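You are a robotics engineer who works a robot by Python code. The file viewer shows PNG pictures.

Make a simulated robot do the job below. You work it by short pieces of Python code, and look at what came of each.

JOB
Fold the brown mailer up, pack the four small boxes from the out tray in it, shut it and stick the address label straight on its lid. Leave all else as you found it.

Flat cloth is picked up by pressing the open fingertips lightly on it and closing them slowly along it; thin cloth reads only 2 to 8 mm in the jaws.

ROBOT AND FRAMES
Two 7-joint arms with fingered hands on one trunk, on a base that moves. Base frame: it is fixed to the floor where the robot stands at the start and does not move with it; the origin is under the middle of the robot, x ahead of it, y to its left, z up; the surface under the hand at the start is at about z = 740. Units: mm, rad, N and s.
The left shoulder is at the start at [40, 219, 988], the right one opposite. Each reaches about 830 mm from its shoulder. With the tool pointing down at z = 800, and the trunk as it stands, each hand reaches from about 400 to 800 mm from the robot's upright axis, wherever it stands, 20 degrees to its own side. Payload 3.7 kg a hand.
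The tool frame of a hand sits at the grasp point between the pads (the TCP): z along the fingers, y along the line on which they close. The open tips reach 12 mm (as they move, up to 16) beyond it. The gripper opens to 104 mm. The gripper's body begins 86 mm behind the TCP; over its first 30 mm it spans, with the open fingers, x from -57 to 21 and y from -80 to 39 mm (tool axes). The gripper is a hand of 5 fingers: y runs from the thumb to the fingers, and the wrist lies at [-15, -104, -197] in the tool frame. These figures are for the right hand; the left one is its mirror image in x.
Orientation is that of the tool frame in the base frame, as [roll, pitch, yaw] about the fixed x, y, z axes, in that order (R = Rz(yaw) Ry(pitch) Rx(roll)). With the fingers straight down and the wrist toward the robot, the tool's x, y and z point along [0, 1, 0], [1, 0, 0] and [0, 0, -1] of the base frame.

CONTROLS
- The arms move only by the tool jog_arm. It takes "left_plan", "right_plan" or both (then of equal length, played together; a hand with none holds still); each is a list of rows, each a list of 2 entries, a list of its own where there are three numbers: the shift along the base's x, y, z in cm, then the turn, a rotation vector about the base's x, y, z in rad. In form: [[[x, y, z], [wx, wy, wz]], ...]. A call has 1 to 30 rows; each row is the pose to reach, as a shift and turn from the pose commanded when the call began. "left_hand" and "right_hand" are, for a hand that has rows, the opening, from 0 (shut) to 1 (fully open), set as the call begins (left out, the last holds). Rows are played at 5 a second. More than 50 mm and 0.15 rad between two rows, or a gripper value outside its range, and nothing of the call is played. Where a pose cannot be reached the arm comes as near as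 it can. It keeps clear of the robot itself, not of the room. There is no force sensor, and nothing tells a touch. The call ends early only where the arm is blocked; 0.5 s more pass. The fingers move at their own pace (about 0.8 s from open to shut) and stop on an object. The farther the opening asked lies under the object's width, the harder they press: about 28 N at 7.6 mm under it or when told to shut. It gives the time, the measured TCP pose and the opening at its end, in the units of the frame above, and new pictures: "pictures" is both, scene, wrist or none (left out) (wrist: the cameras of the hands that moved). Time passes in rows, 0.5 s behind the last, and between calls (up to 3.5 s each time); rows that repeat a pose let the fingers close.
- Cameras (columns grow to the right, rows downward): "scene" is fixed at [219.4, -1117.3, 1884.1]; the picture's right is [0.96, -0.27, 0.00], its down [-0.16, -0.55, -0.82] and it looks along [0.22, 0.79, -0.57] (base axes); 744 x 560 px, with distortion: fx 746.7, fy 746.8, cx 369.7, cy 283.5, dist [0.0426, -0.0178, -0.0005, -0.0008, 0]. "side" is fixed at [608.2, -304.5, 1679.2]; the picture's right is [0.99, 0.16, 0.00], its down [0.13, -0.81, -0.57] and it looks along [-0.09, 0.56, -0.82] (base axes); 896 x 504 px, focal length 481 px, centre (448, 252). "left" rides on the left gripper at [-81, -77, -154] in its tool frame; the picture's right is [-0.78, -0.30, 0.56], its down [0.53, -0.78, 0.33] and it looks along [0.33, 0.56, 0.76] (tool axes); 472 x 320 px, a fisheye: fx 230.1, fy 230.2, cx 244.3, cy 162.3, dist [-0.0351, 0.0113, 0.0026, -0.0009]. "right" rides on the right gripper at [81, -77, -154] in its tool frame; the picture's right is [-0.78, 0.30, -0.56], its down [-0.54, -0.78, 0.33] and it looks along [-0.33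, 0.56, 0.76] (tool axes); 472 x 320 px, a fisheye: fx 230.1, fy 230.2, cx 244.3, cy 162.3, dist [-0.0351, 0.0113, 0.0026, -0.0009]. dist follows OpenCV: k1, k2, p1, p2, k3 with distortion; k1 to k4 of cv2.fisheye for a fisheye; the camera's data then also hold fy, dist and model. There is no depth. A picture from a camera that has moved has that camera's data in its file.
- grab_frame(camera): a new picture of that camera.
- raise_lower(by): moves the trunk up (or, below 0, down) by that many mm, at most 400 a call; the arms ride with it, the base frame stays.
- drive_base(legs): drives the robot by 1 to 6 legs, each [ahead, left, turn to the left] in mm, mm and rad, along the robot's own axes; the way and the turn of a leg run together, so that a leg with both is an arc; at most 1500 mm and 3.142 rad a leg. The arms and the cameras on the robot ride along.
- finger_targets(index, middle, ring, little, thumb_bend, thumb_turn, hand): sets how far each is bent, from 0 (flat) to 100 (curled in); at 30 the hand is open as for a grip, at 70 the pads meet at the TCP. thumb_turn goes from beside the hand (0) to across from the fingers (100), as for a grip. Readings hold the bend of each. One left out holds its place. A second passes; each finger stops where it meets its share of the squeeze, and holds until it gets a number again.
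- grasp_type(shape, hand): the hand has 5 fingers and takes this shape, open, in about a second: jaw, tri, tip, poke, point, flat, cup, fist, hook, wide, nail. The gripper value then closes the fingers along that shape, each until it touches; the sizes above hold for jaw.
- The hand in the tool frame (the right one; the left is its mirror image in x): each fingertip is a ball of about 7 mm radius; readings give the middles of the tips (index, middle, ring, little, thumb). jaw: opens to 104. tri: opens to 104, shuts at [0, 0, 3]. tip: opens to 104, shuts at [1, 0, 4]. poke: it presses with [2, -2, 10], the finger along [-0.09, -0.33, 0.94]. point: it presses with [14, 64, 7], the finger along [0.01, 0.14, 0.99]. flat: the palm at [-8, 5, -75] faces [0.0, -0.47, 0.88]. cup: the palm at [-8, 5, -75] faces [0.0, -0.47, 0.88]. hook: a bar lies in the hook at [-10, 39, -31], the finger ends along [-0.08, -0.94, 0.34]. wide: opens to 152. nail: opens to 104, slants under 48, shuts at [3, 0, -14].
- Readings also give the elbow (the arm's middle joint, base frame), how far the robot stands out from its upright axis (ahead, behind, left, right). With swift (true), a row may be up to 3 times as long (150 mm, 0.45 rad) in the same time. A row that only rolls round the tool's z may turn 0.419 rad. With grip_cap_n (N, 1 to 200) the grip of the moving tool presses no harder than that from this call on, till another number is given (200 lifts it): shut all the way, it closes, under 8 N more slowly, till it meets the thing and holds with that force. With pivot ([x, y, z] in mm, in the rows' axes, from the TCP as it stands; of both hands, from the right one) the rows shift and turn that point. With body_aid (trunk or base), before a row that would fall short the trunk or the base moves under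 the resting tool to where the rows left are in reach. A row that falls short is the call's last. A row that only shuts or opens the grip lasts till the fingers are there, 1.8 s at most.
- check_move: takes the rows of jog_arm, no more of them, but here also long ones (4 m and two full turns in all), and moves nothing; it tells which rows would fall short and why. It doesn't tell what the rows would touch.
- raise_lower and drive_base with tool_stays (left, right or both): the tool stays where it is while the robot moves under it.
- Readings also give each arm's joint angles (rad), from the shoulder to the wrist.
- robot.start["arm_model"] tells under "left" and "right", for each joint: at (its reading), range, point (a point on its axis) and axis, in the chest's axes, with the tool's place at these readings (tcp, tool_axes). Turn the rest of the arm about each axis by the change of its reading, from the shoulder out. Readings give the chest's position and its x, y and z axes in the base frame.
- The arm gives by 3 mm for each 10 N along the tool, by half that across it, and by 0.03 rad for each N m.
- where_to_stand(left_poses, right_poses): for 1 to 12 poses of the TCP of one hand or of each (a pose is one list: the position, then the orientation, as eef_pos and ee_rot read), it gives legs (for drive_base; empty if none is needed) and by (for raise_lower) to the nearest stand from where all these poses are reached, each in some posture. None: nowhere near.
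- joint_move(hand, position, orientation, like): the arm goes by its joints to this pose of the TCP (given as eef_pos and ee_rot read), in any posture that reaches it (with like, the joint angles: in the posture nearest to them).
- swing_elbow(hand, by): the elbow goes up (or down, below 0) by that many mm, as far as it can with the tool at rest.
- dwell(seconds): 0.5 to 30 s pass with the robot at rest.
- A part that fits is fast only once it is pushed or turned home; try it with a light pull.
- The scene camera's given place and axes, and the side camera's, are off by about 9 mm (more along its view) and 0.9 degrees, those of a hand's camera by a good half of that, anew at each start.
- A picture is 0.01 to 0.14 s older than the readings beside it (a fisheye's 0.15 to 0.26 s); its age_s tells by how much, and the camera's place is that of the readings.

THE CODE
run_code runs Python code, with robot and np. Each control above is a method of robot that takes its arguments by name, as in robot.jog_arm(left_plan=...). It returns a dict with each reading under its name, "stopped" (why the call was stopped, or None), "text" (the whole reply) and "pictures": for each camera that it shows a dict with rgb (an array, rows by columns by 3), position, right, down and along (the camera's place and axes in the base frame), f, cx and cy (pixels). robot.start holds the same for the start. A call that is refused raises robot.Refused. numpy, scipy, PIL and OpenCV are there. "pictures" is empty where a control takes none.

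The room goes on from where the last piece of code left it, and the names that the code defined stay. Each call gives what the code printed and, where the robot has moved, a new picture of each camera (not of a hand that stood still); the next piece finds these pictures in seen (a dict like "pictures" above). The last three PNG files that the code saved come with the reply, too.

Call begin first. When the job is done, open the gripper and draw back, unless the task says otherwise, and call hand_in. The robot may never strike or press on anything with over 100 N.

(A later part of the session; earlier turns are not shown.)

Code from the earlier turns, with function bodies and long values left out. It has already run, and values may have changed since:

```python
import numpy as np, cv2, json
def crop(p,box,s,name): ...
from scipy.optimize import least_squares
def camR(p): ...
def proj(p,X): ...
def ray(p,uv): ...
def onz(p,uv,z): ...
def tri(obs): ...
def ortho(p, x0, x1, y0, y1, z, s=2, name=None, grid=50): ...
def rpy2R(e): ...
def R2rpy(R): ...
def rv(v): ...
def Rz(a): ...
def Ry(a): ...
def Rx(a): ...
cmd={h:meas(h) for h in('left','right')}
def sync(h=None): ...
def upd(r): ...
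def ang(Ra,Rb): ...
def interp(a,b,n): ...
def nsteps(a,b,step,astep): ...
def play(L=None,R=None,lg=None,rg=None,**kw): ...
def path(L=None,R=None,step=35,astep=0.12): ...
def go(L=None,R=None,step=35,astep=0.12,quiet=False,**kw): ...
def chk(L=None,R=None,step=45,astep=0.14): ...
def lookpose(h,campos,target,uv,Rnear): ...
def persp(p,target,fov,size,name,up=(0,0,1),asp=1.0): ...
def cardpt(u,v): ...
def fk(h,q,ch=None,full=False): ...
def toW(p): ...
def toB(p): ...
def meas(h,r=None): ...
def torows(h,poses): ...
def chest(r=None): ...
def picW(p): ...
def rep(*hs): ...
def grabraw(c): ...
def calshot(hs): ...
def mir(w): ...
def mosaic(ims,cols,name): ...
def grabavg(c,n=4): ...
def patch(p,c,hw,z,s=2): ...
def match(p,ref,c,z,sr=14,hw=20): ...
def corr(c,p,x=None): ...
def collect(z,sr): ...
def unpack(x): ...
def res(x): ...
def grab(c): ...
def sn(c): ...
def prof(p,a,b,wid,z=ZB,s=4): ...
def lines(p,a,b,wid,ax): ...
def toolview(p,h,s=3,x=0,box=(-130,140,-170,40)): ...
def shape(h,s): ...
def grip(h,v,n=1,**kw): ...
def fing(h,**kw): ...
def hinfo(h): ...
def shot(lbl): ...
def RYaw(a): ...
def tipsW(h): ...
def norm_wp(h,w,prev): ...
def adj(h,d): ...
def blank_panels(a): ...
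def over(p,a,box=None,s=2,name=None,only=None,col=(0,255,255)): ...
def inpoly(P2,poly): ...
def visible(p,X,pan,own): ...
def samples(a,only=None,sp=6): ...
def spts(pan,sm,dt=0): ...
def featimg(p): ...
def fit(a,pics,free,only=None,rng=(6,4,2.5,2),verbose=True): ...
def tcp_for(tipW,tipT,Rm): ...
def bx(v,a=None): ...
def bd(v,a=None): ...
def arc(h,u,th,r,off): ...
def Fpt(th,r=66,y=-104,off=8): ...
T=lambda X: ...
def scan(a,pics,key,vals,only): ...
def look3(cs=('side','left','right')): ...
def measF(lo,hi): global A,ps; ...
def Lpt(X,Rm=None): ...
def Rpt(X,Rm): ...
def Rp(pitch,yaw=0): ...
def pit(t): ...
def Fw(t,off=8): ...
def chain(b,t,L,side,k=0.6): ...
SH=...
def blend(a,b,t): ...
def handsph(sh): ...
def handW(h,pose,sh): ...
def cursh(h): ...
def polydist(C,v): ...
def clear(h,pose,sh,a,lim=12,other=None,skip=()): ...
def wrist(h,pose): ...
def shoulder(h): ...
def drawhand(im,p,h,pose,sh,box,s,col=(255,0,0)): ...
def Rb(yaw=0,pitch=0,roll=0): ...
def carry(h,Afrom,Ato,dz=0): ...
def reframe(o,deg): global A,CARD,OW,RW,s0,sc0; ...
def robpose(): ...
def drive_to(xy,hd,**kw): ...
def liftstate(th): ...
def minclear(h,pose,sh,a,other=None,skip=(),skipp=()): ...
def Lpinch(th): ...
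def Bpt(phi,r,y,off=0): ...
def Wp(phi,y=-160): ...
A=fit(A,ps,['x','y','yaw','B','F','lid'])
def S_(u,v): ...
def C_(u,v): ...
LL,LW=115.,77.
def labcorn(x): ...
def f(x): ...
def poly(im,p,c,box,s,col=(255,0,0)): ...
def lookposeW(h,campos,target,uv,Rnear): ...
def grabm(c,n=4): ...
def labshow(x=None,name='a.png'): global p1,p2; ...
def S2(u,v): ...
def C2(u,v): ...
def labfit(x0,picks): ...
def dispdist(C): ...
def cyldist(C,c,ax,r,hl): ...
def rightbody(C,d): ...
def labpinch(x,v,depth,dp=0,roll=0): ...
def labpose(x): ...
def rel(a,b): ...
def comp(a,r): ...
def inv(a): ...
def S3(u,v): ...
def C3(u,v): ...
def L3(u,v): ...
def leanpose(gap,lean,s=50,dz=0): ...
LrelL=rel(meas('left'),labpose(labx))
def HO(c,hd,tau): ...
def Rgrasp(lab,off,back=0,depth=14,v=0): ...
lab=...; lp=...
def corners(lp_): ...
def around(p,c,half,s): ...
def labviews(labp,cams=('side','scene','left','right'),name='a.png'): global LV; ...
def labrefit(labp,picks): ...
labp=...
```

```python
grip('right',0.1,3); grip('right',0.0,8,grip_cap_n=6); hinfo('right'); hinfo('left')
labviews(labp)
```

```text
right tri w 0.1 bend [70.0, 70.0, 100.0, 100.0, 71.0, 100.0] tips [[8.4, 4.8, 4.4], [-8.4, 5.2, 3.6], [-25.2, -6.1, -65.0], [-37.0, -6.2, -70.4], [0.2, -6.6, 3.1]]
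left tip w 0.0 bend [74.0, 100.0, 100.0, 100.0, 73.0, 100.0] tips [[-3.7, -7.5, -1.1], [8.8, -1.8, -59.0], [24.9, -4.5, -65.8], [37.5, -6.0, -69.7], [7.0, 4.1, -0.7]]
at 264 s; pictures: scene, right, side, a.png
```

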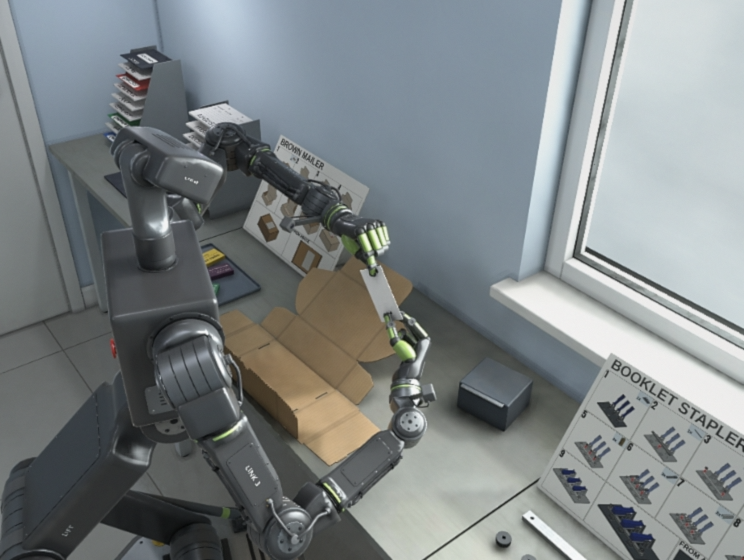

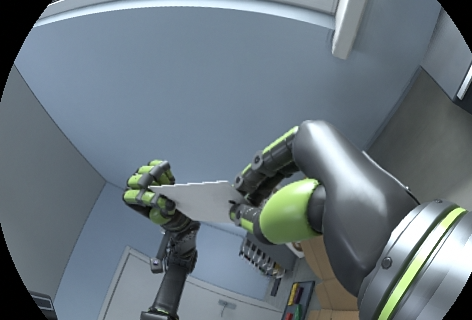

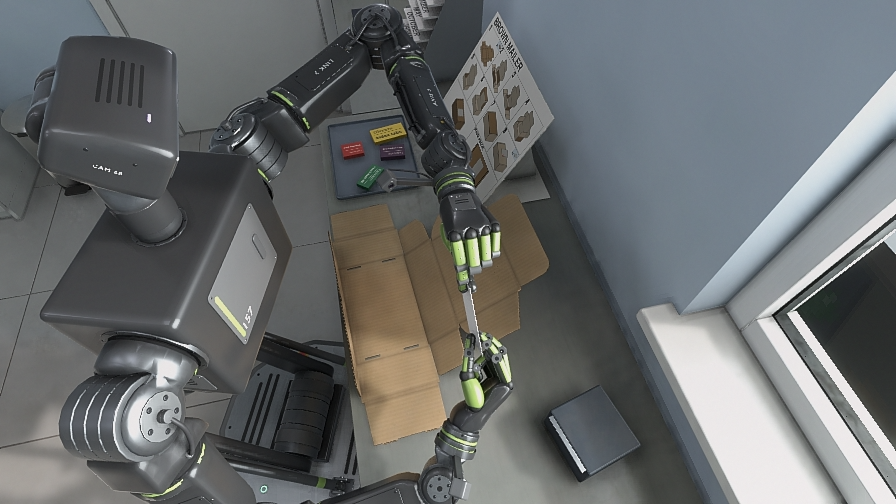

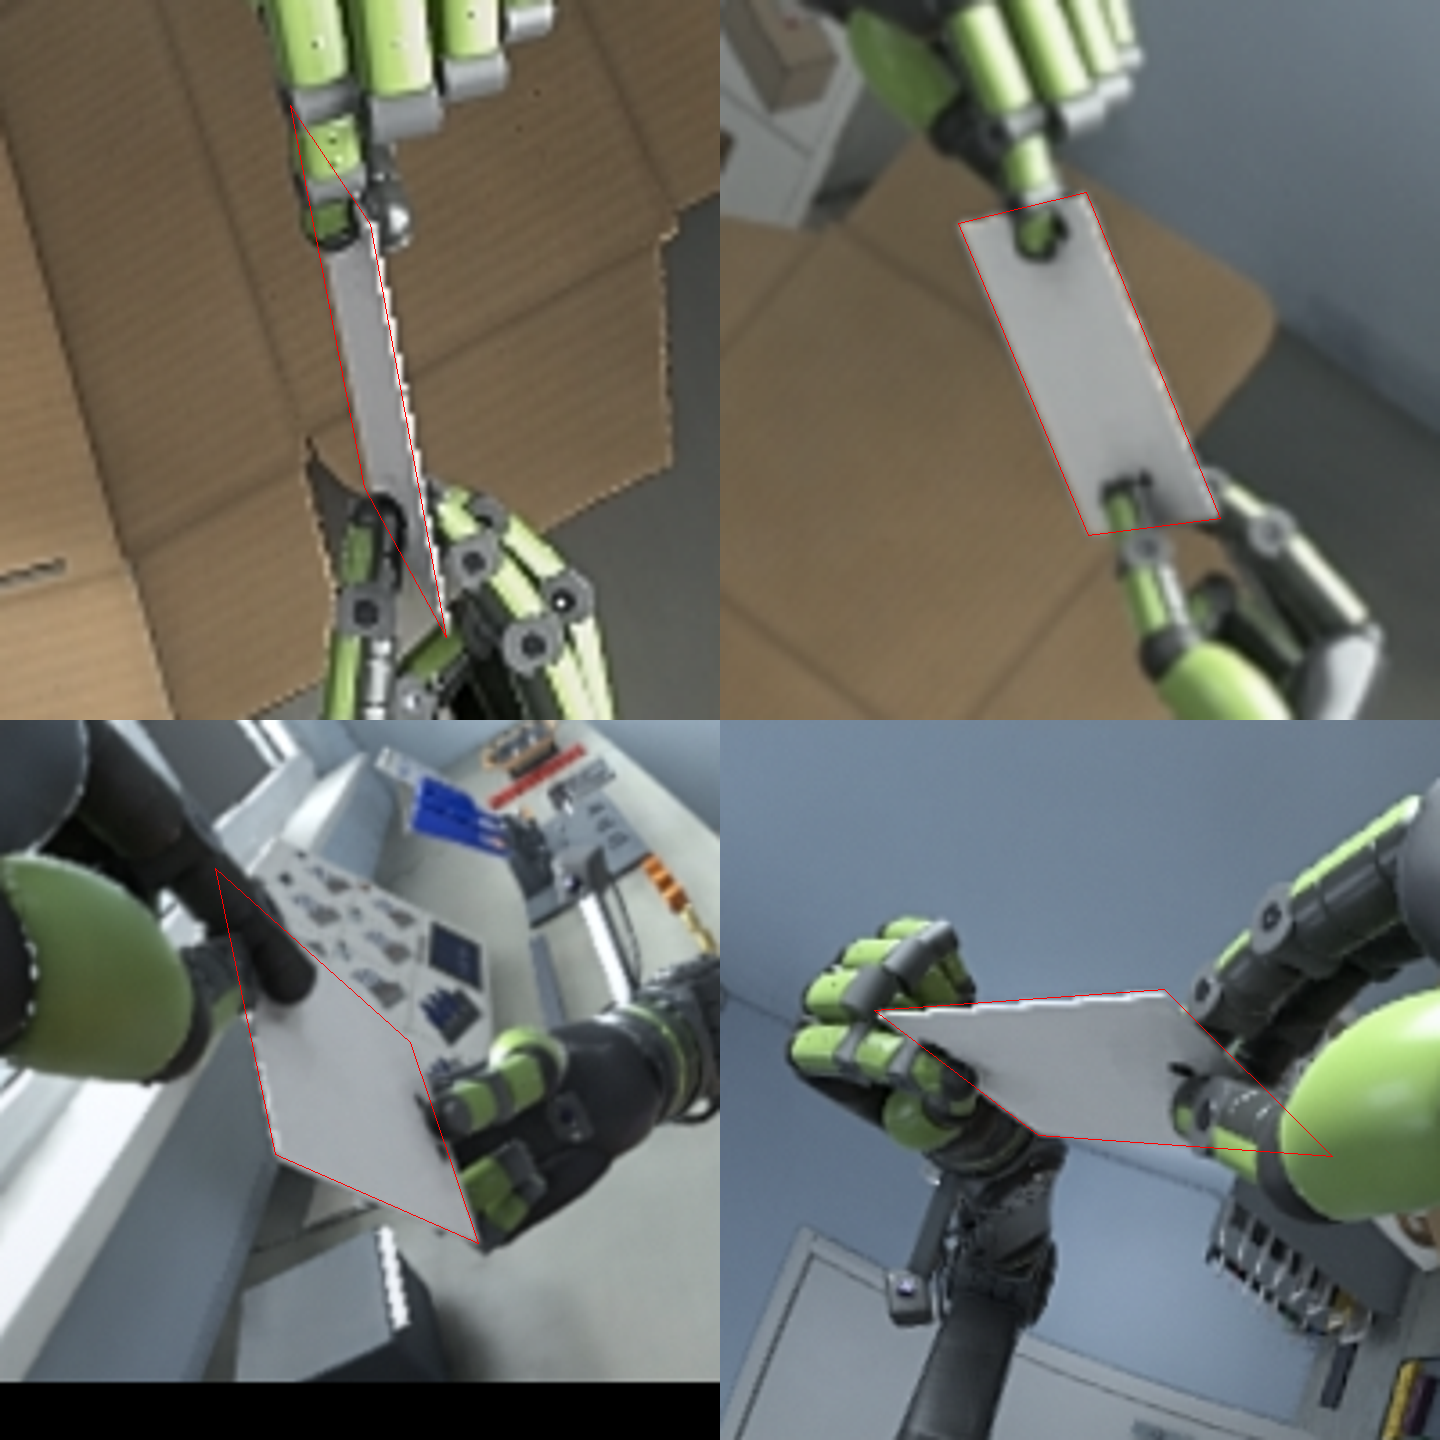

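```python
fing('left',index=100); upd(robot.dwell(seconds=1)); hinfo('left'); hinfo('right')
labviews(labp)
```

```text
left fingers w 0.0 bend [74.0, 100.0, 100.0, 100.0, 74.0, 100.0] tips [[-3.5, -6.0, -1.6], [8.8, -1.8, -59.0], [24.9, -4.5, -65.8], [37.5, -6.0, -69.7], [6.8, 4.8, -1.7]]
right tri w 0.1 bend [70.0, 70.0, 100.0, 100.0, 70.0, 100.0] tips [[8.4, 4.8, 4.4], [-8.2, 6.1, 4.0], [-24.8, -4.5, -66.3], [-37.5, -5.4, -69.8], [0.2, -6.6, 3.1]]
at 266 s; pictures: scene, side, a.png
```

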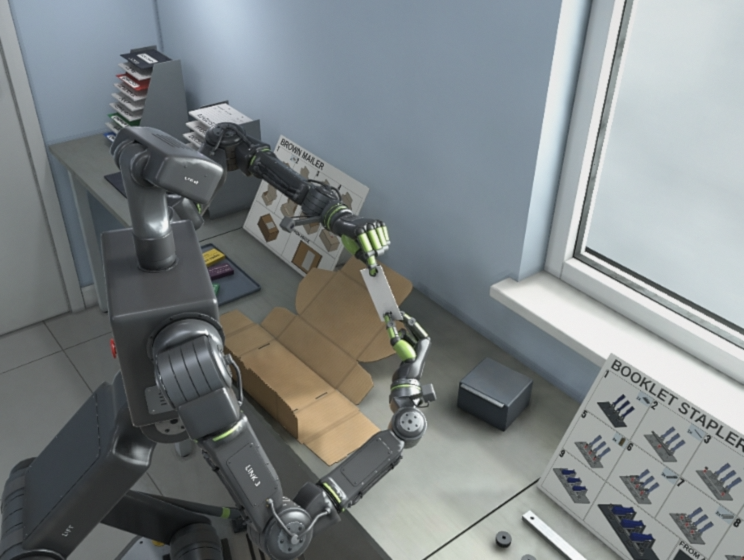

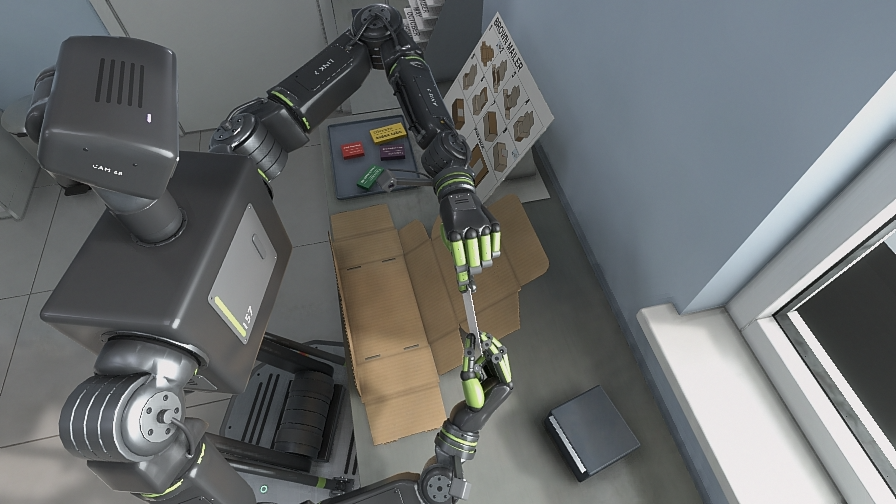

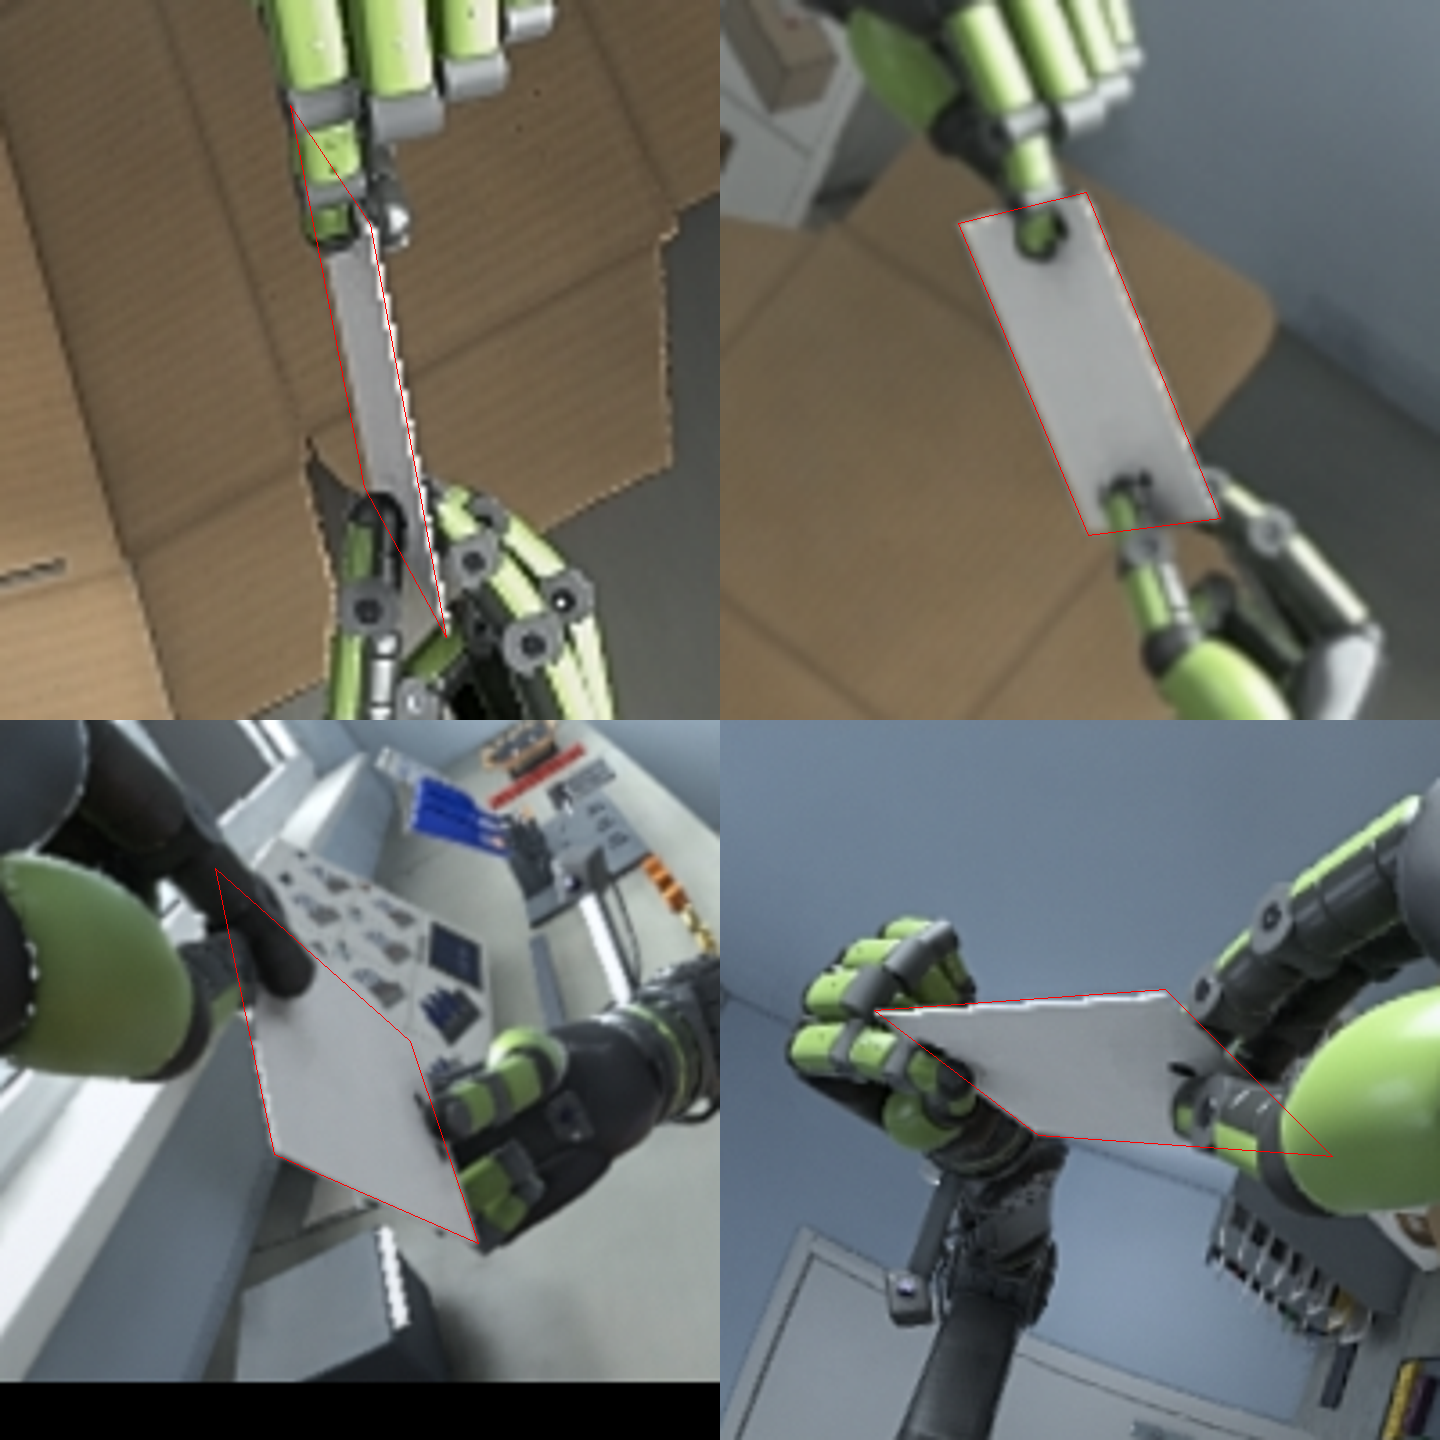

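```python
grip('right',0.0,3,grip_cap_n=16); hinfo('right')
zl=labp[1][:,2]
go(L=[cmd['left'][0]+zl*5],step=1.5); hinfo('left'); hinfo('right')
labviews(labp)
```

```text
right tri w 0.1 bend [71.0, 70.0, 100.0, 100.0, 70.0, 100.0] tips [[9.2, 4.9, 3.3], [-9.8, 5.2, 4.0], [-25.2, -4.0, -64.4], [-37.5, -5.4, -69.8], [-1.3, -5.2, 3.2]]
left pos [ 126.8 -182.4 1077.7] err [ 0.5 -0.8 -1.3] rerr [-0.1  0.2 -0. ] w 0.0 q [1.95, 0.97, -1.95, 2.13, 0.7, 0.19, 1.03] elb [  82.  318. 1169.]
left fingers w 0.0 bend [74.0, 100.0, 100.0, 100.0, 74.0, 100.0] tips [[-3.5, -6.0, -1.6], [8.8, -1.8, -59.0], [24.9, -4.5, -65.8], [37.5, -6.0, -69.7], [6.5, 4.4, -1.1]]
right tri w 0.1 bend [70.0, 70.0, 100.0, 100.0, 70.0, 100.0] tips [[9.0, 5.3, 4.1], [-8.7, 5.8, 4.1], [-25.2, -3.6, -65.5], [-37.5, -5.4, -69.8], [0.6, -6.1, 3.4]]
at 268 s; pictures: scene, side, a.png
```

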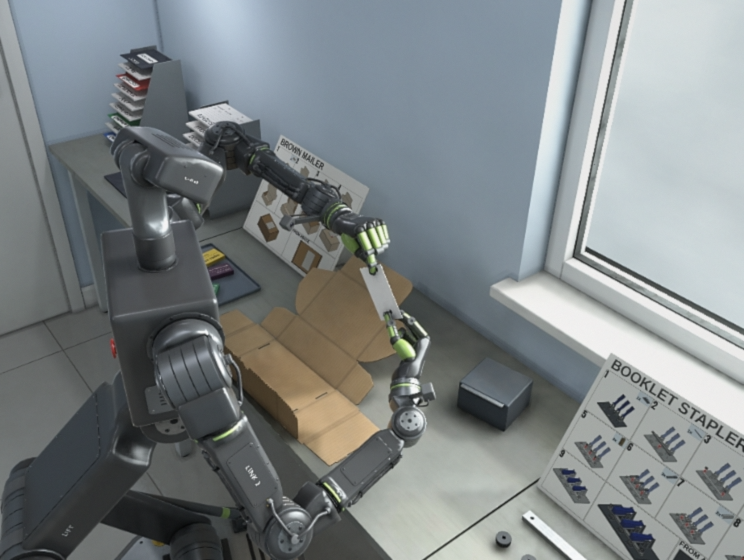

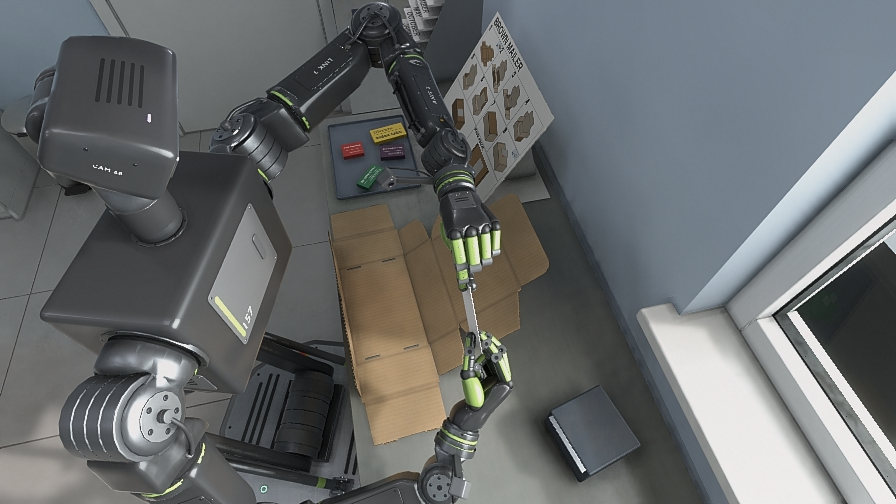

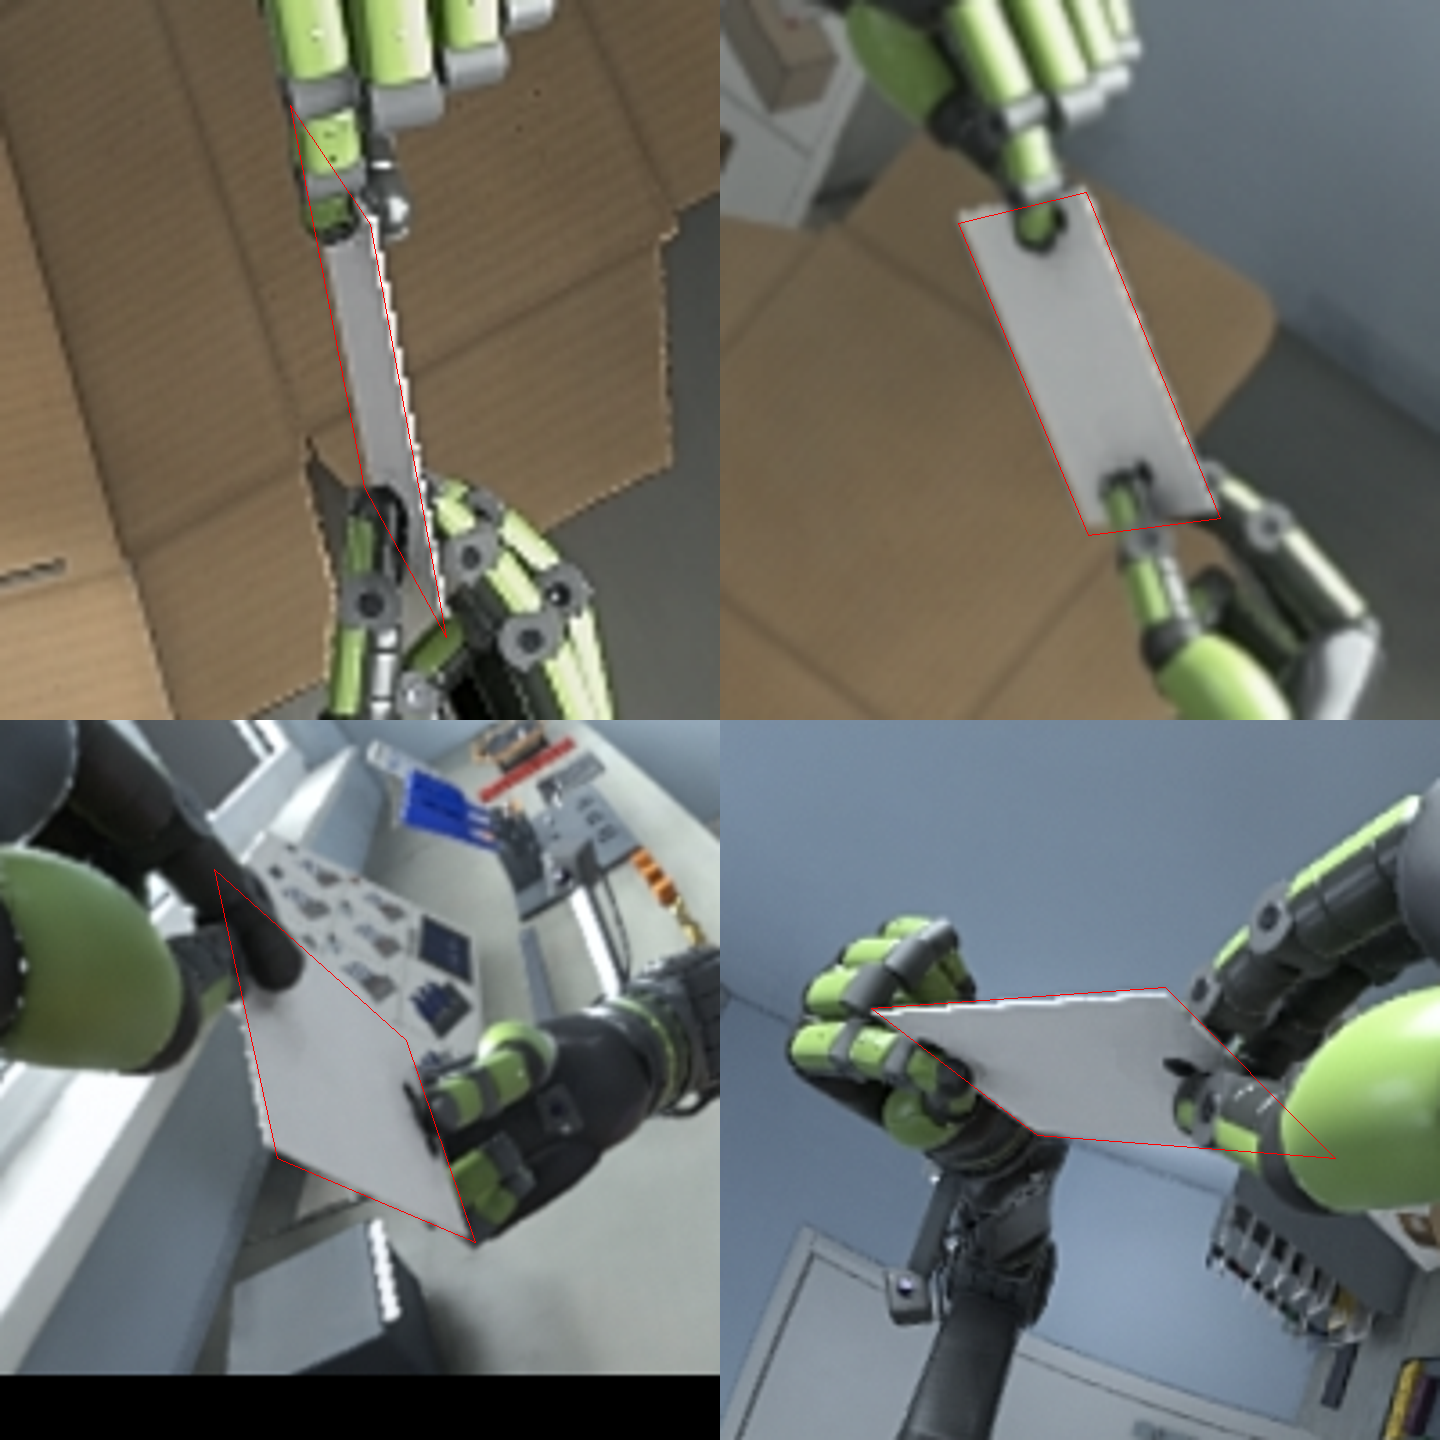

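```python
import inspect
print(labp)
print(cmd)
print(meas('left'), meas('right'))
labviews(labp)
```

```text
(array([ 134.3, -232.3,  981.1]), array([[-1. ,  0. , -0.1],
       [-0.1, -0.8,  0.6],
       [-0. ,  0.6,  0.8]]))
{'left': (array([ 126.3, -181.5, 1079. ]), array([[ 1. ,  0. , -0. ],
       [-0. , -0.7, -0.8],
       [-0. ,  0.8, -0.6]])), 'right': (array([ 133.9, -228.3,  989. ]), array([[ 0. ,  1. , -0.1],
       [-0.5,  0.1,  0.8],
       [ 0.8,  0. ,  0.5]]))}
(array([ 126.8, -182.4, 1077.7]), array([[ 1. ,  0. , -0. ],
       [-0. , -0.6, -0.8],
       [-0. ,  0.8, -0.6]])) (array([ 132.8, -226.4,  992.6]), array([[ 0. ,  1. , -0.1],
       [-0.5,  0.1,  0.8],
       [ 0.8,  0. ,  0.5]]))
at 268 s; pictures: a.png
```

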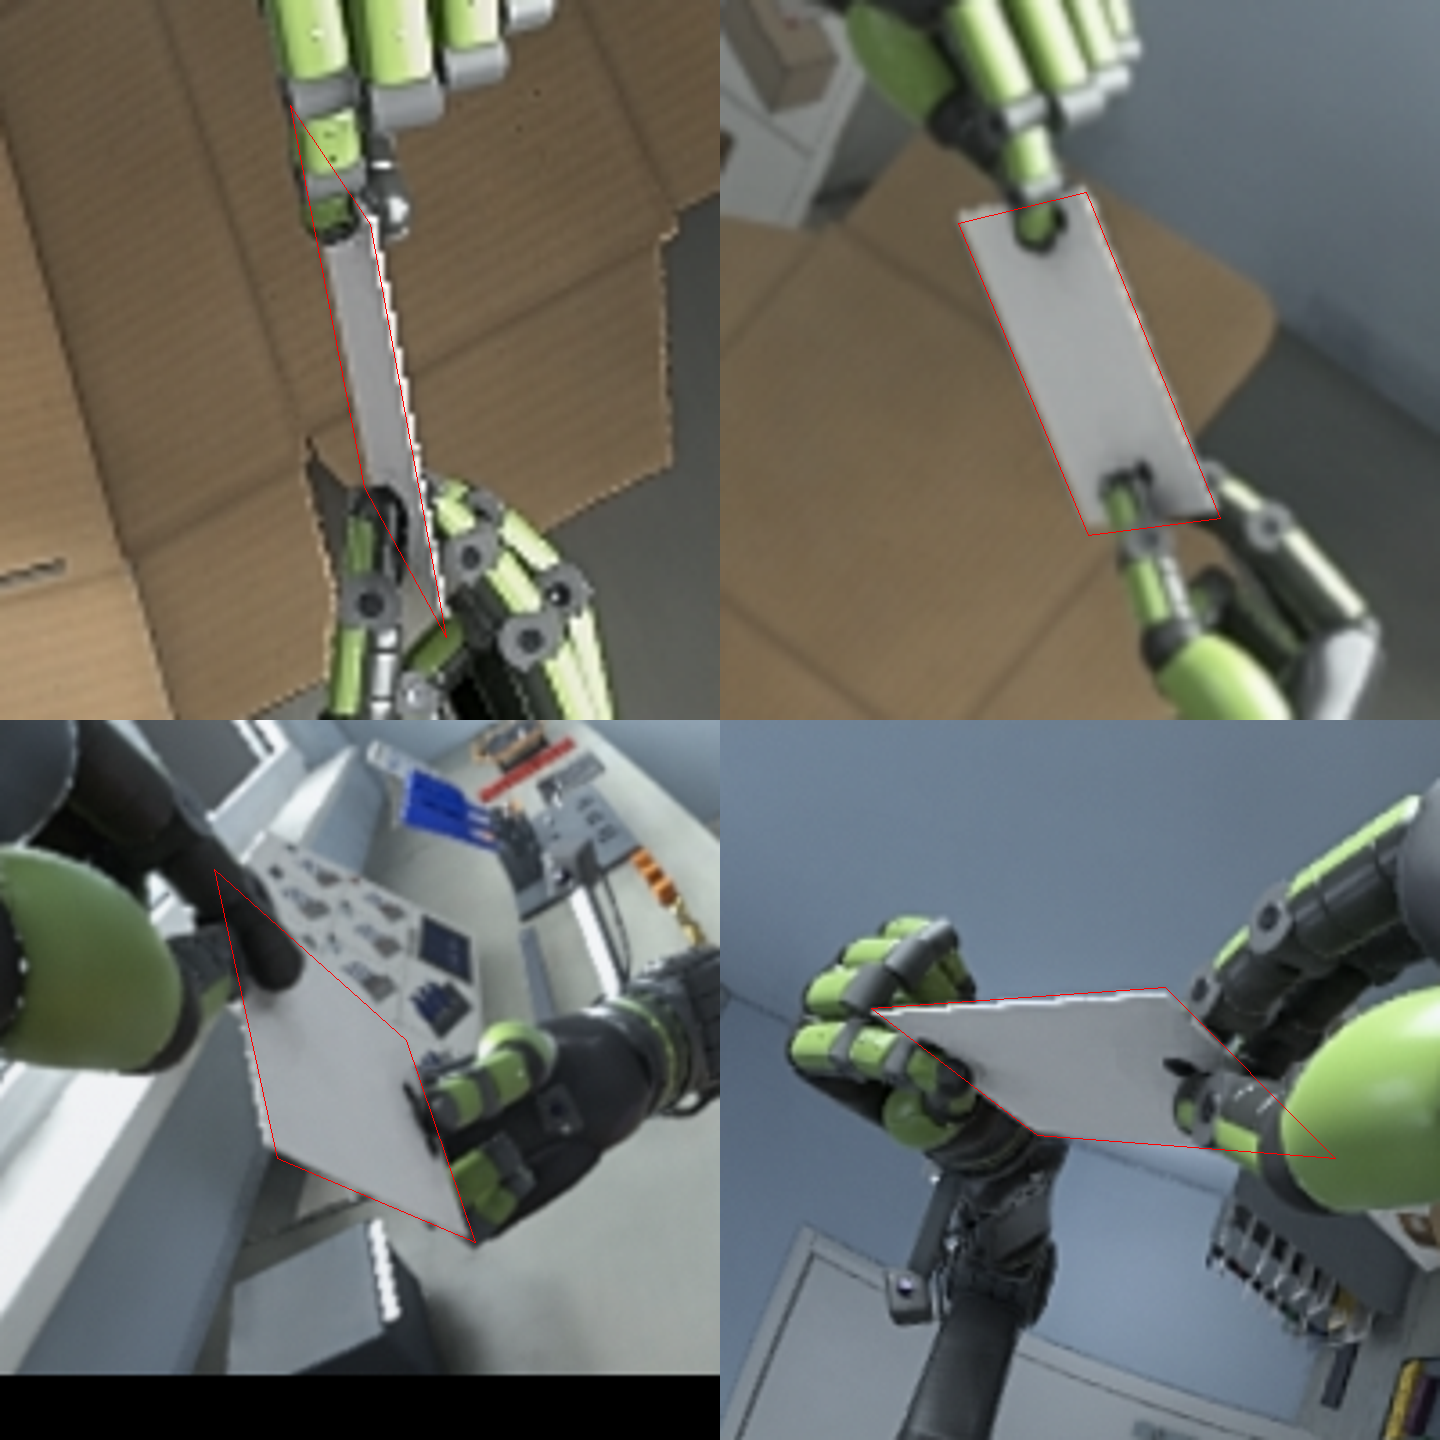

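```python
np.set_printoptions(precision=2,suppress=True)
for h in ('left','right'):
    hinfo(h)
    T=tipsW(h)
    print(h,'tips in label frame\n',(np.array(T)-labp[0])@labp[1])
    print('cmd-meas in label frame',(cmd[h][0]-meas(h)[0])@labp[1])
import time
```

```text
left fingers w 0.0 bend [74.0, 100.0, 100.0, 100.0, 74.0, 100.0] tips [[-3.5, -6.0, -1.6], [8.8, -1.8, -59.0], [24.9, -4.5, -65.8], [37.5, -6.0, -69.7], [6.5, 4.4, -1.1]]
left tips in label frame
 [[  5.3    8.28 108.33]
 [-12.24  -1.27 163.69]
 [-28.95  -4.89 168.2 ]
 [-41.88  -6.78 170.5 ]
 [ -4.41  18.89 109.58]]
cmd-meas in label frame [0.41 0.09 1.58]
right tri w 0.1 bend [70.0, 70.0, 100.0, 100.0, 70.0, 100.0] tips [[9.0, 5.3, 4.1], [-8.7, 5.8, 4.1], [-25.2, -3.6, -65.5], [-37.5, -5.4, -69.8], [0.6, -6.1, 3.4]]
right tips in label frame
 [[ -4.39   8.57  20.03]
 [ -4.88  -7.84  13.41]
 [  4.07   2.93 -57.36]
 [  5.85  -6.86 -65.97]
 [  7.01   1.07  16.17]]
cmd-meas in label frame [-0.89 -0.46 -4.07]
at 268 s; pictures: none, as the robot has not moved
```

```python
zl=labp[1][:,2]
grip('right',0,1,grip_cap_n=22)
go(L=[cmd['left'][0]+4*zl],quiet=True)
for h in ('left','right'):
    T=tipsW(h)
    print(h,'tips in label frame\n',((np.array(T)-labp[0])@labp[1])[[0,1,4]])
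    print('cmd-meas in label frame',(cmd[h][0]-meas(h)[0])@labp[1])
labviews(labp)
```

```text
left tips in label frame
 [[  7.53   9.74 110.19]
 [-10.04   0.23 165.55]
 [ -3.03  19.53 111.44]]
cmd-meas in label frame [-1.82 -1.37  3.73]
right tips in label frame
 [[-4.38  9.68 22.96]
 [-5.15 -7.67 15.72]
 [ 5.97  0.4  18.06]]
cmd-meas in label frame [ 0.15  0.18 -5.97]
at 269 s; pictures: scene, side, a.png
```

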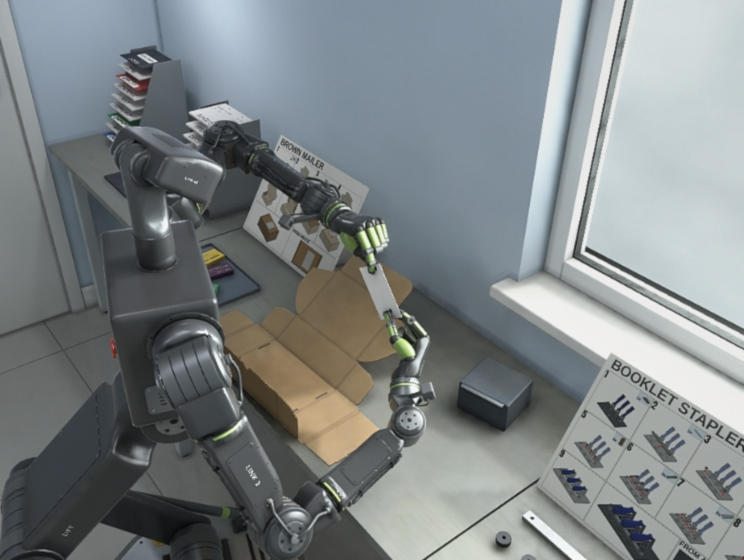

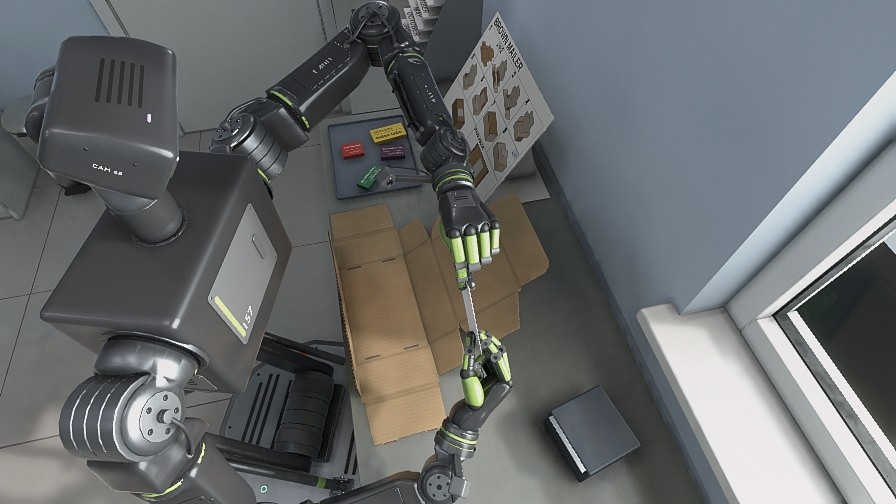

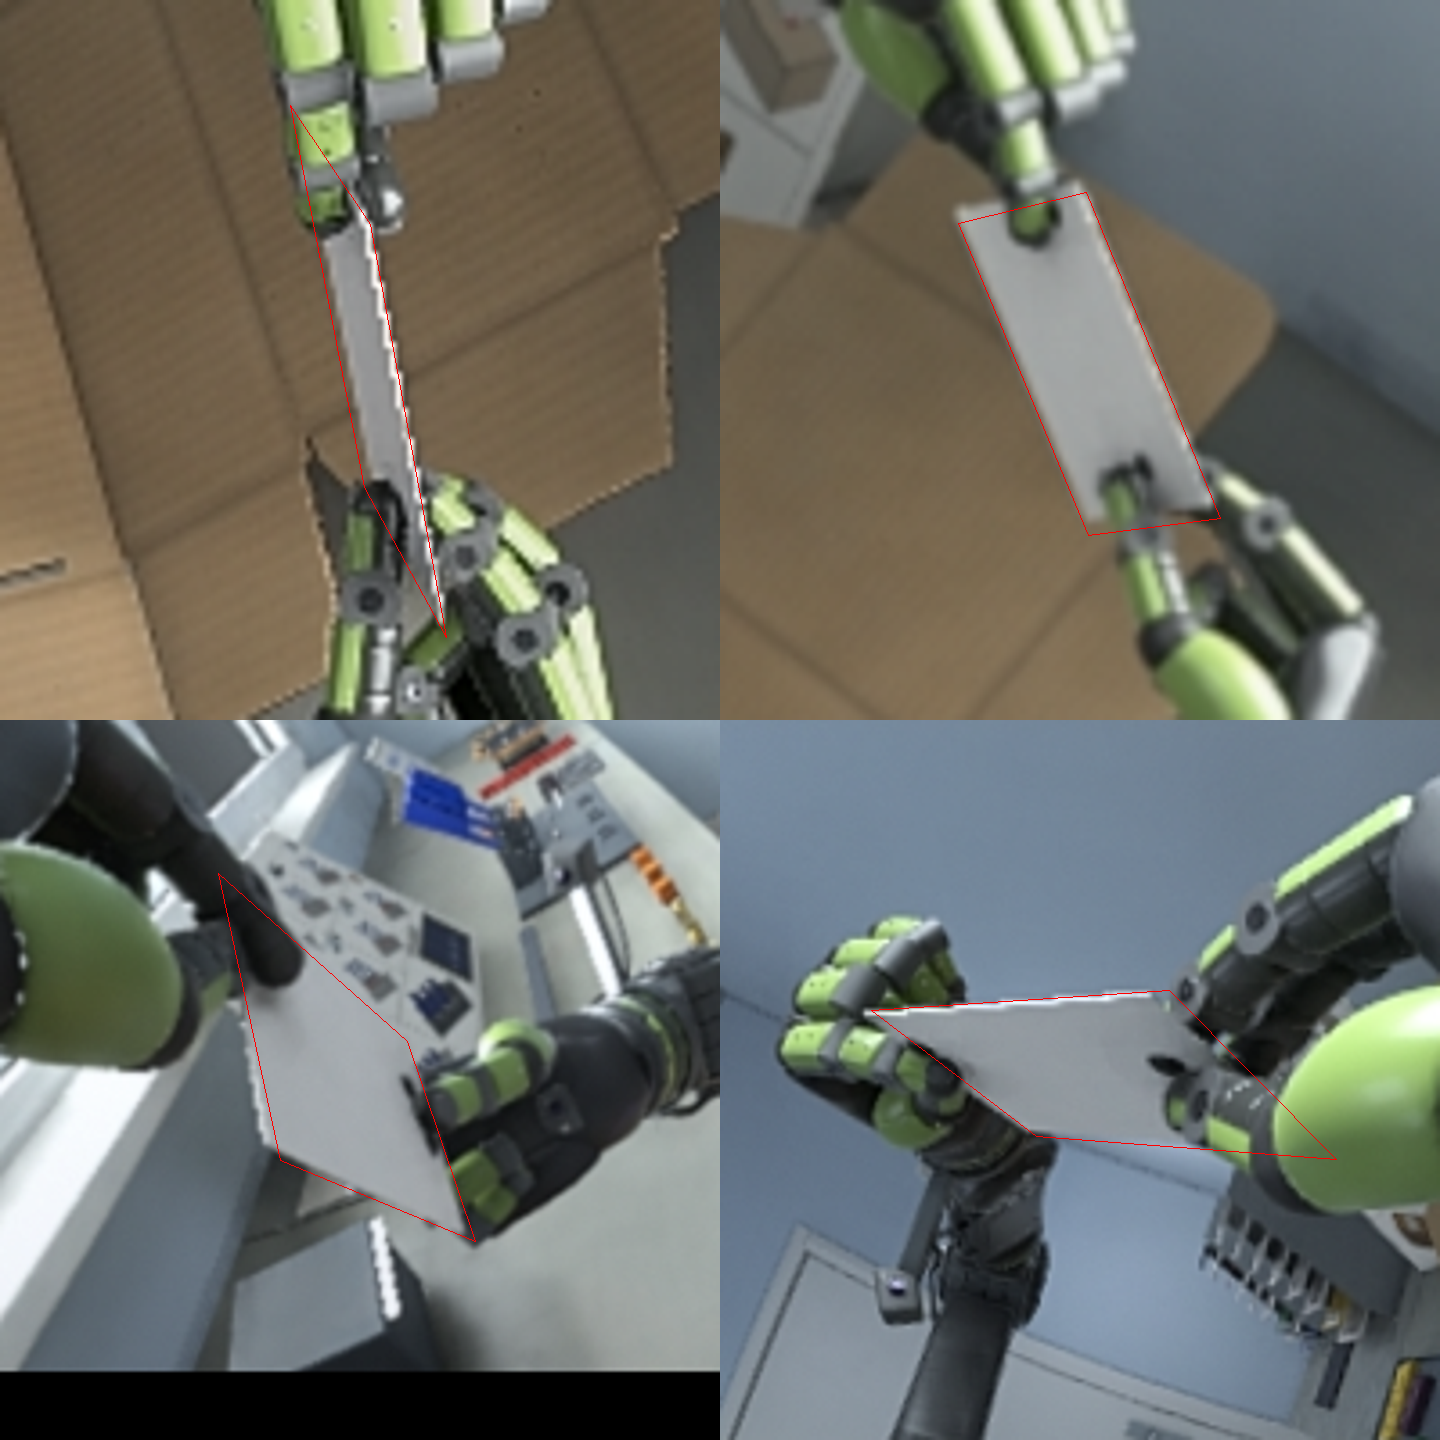

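```python
def labstat():
    for h in ('left','right'):
        T=tipsW(h)
        print(h,'tips in label frame',np.round(((np.array(T)-labp[0])@labp[1])[[0,1,4]],1).tolist())
        print('   cmd-meas in label frame',(cmd[h][0]-meas(h)[0])@labp[1])
go(L=[cmd['left'][0]+3*zl],quiet=True)
labstat()
labviews(labp)
```

```text
left tips in label frame [[6.5, 10.2, 114.4], [-12.0, -0.1, 171.4], [-1.1, 22.0, 119.9]]
   cmd-meas in label frame [ 0.25 -1.05  0.93]
right tips in label frame [[-3.9, 9.3, 15.8], [-6.2, -8.9, 9.7], [5.6, 0.7, 12.8]]
   cmd-meas in label frame [ 0.46 -0.15 -0.71]
at 271 s; pictures: scene, right, left, side, a.png
```

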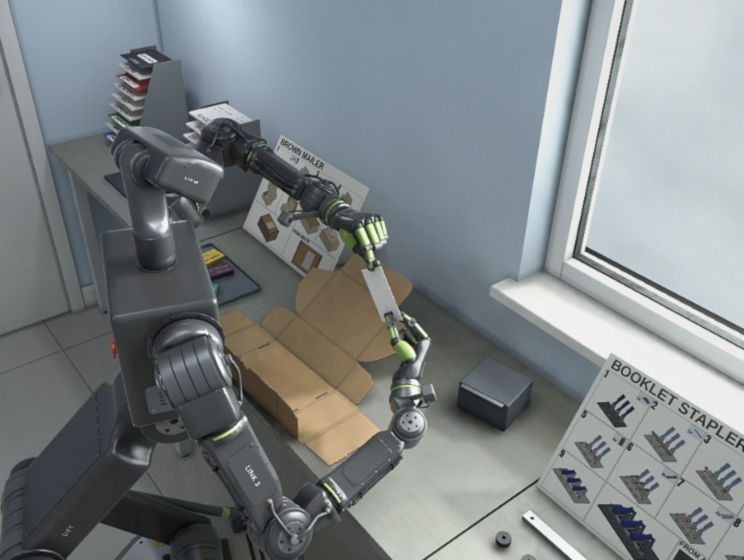

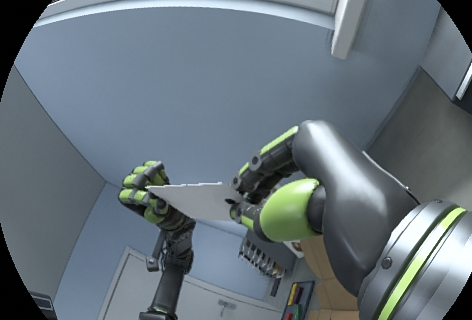

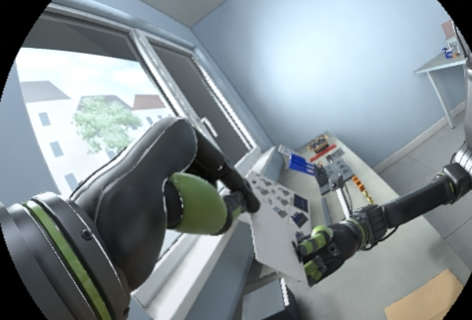

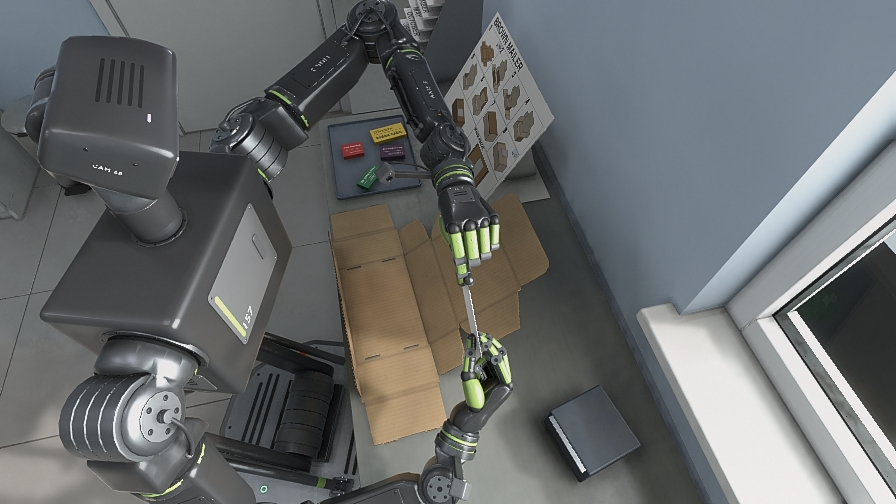

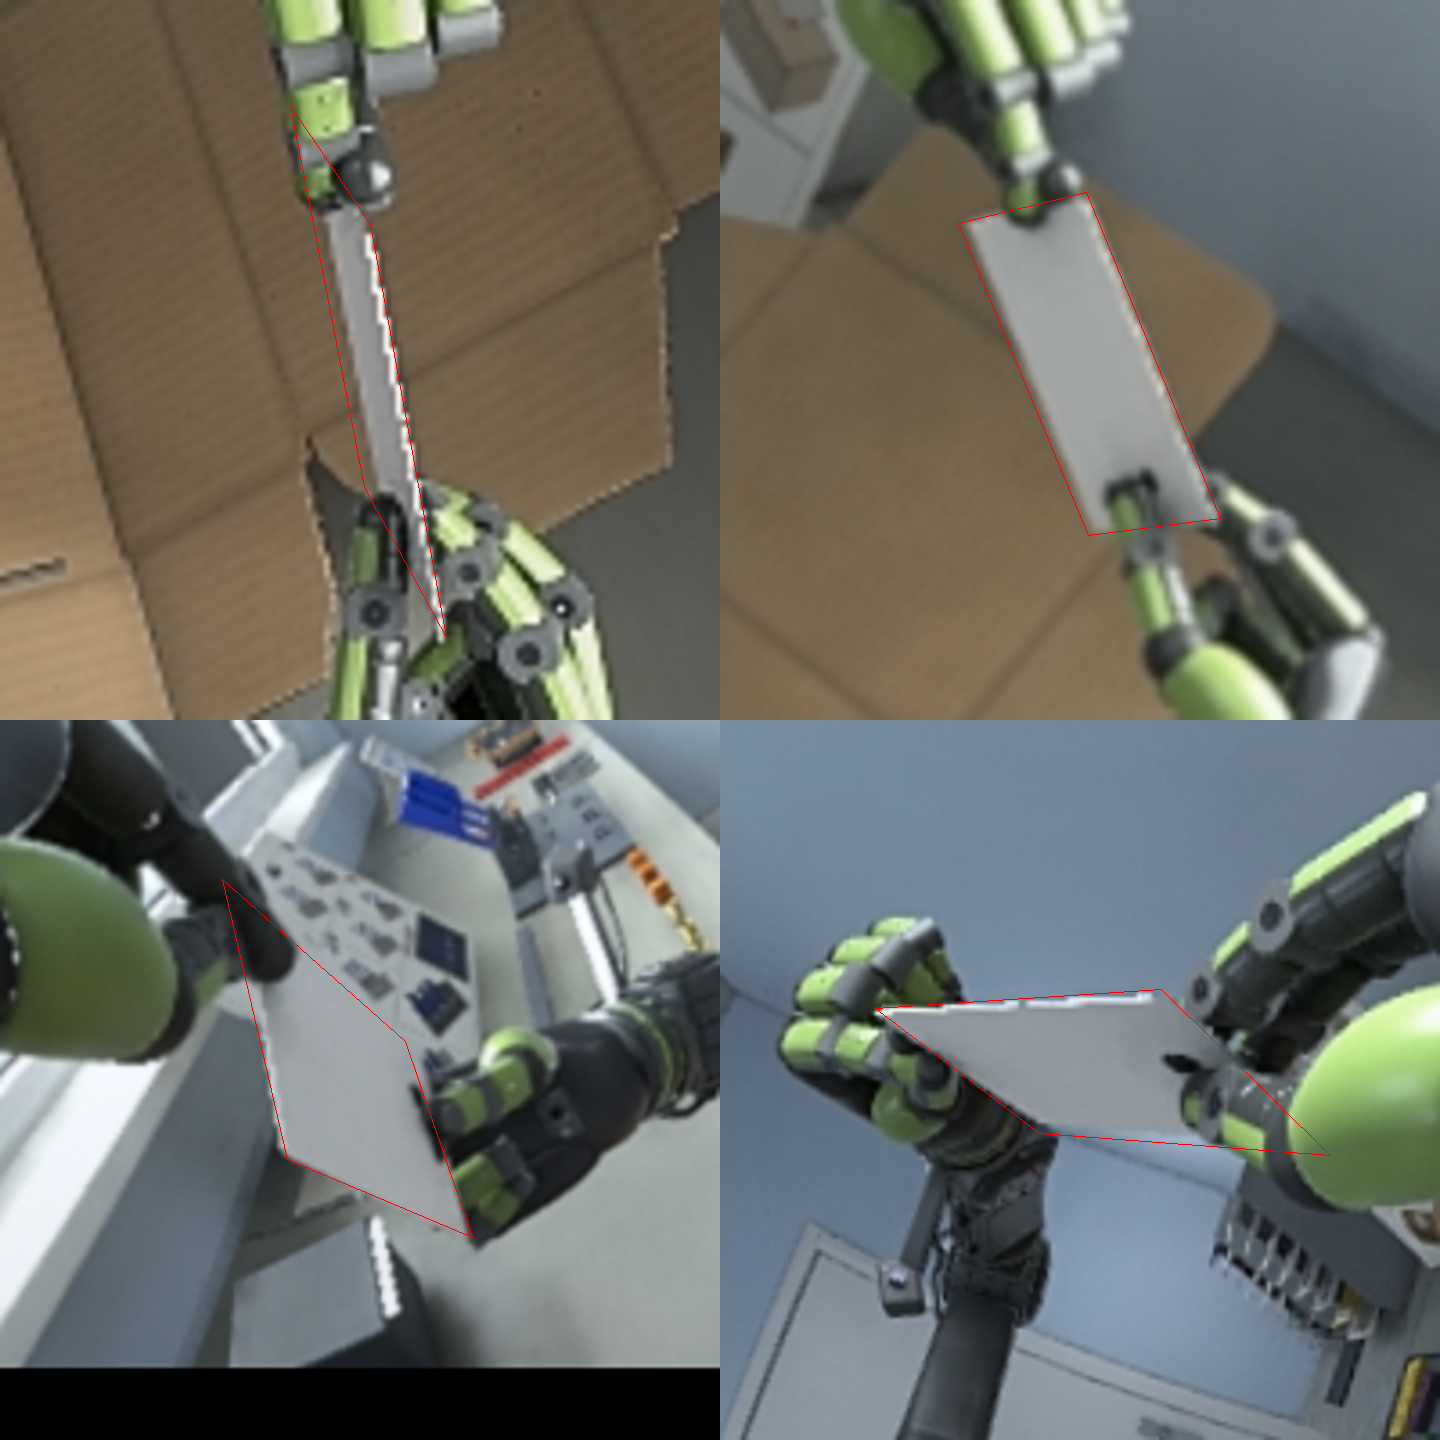

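```python
go(L=[cmd['left'][0]+15*zl],quiet=True,step=8)
grip('right',0,1,grip_cap_n=8)
go(L=[cmd['left'][0]+np.array([0,90,60.])],quiet=True)
labstat()
labviews(labp)
```

```text
left tips in label frame [[0.1, -30.0, 232.0], [-18.4, -40.3, 288.9], [-7.5, -18.2, 237.5]]
   cmd-meas in label frame [-0.48  0.3  -0.95]
right tips in label frame [[-4.6, 8.2, 18.0], [-4.0, -8.4, 11.1], [7.0, 0.6, 13.9]]
   cmd-meas in label frame [-0.57  0.43 -2.12]
at 274 s; pictures: scene, left, side, a.png
```

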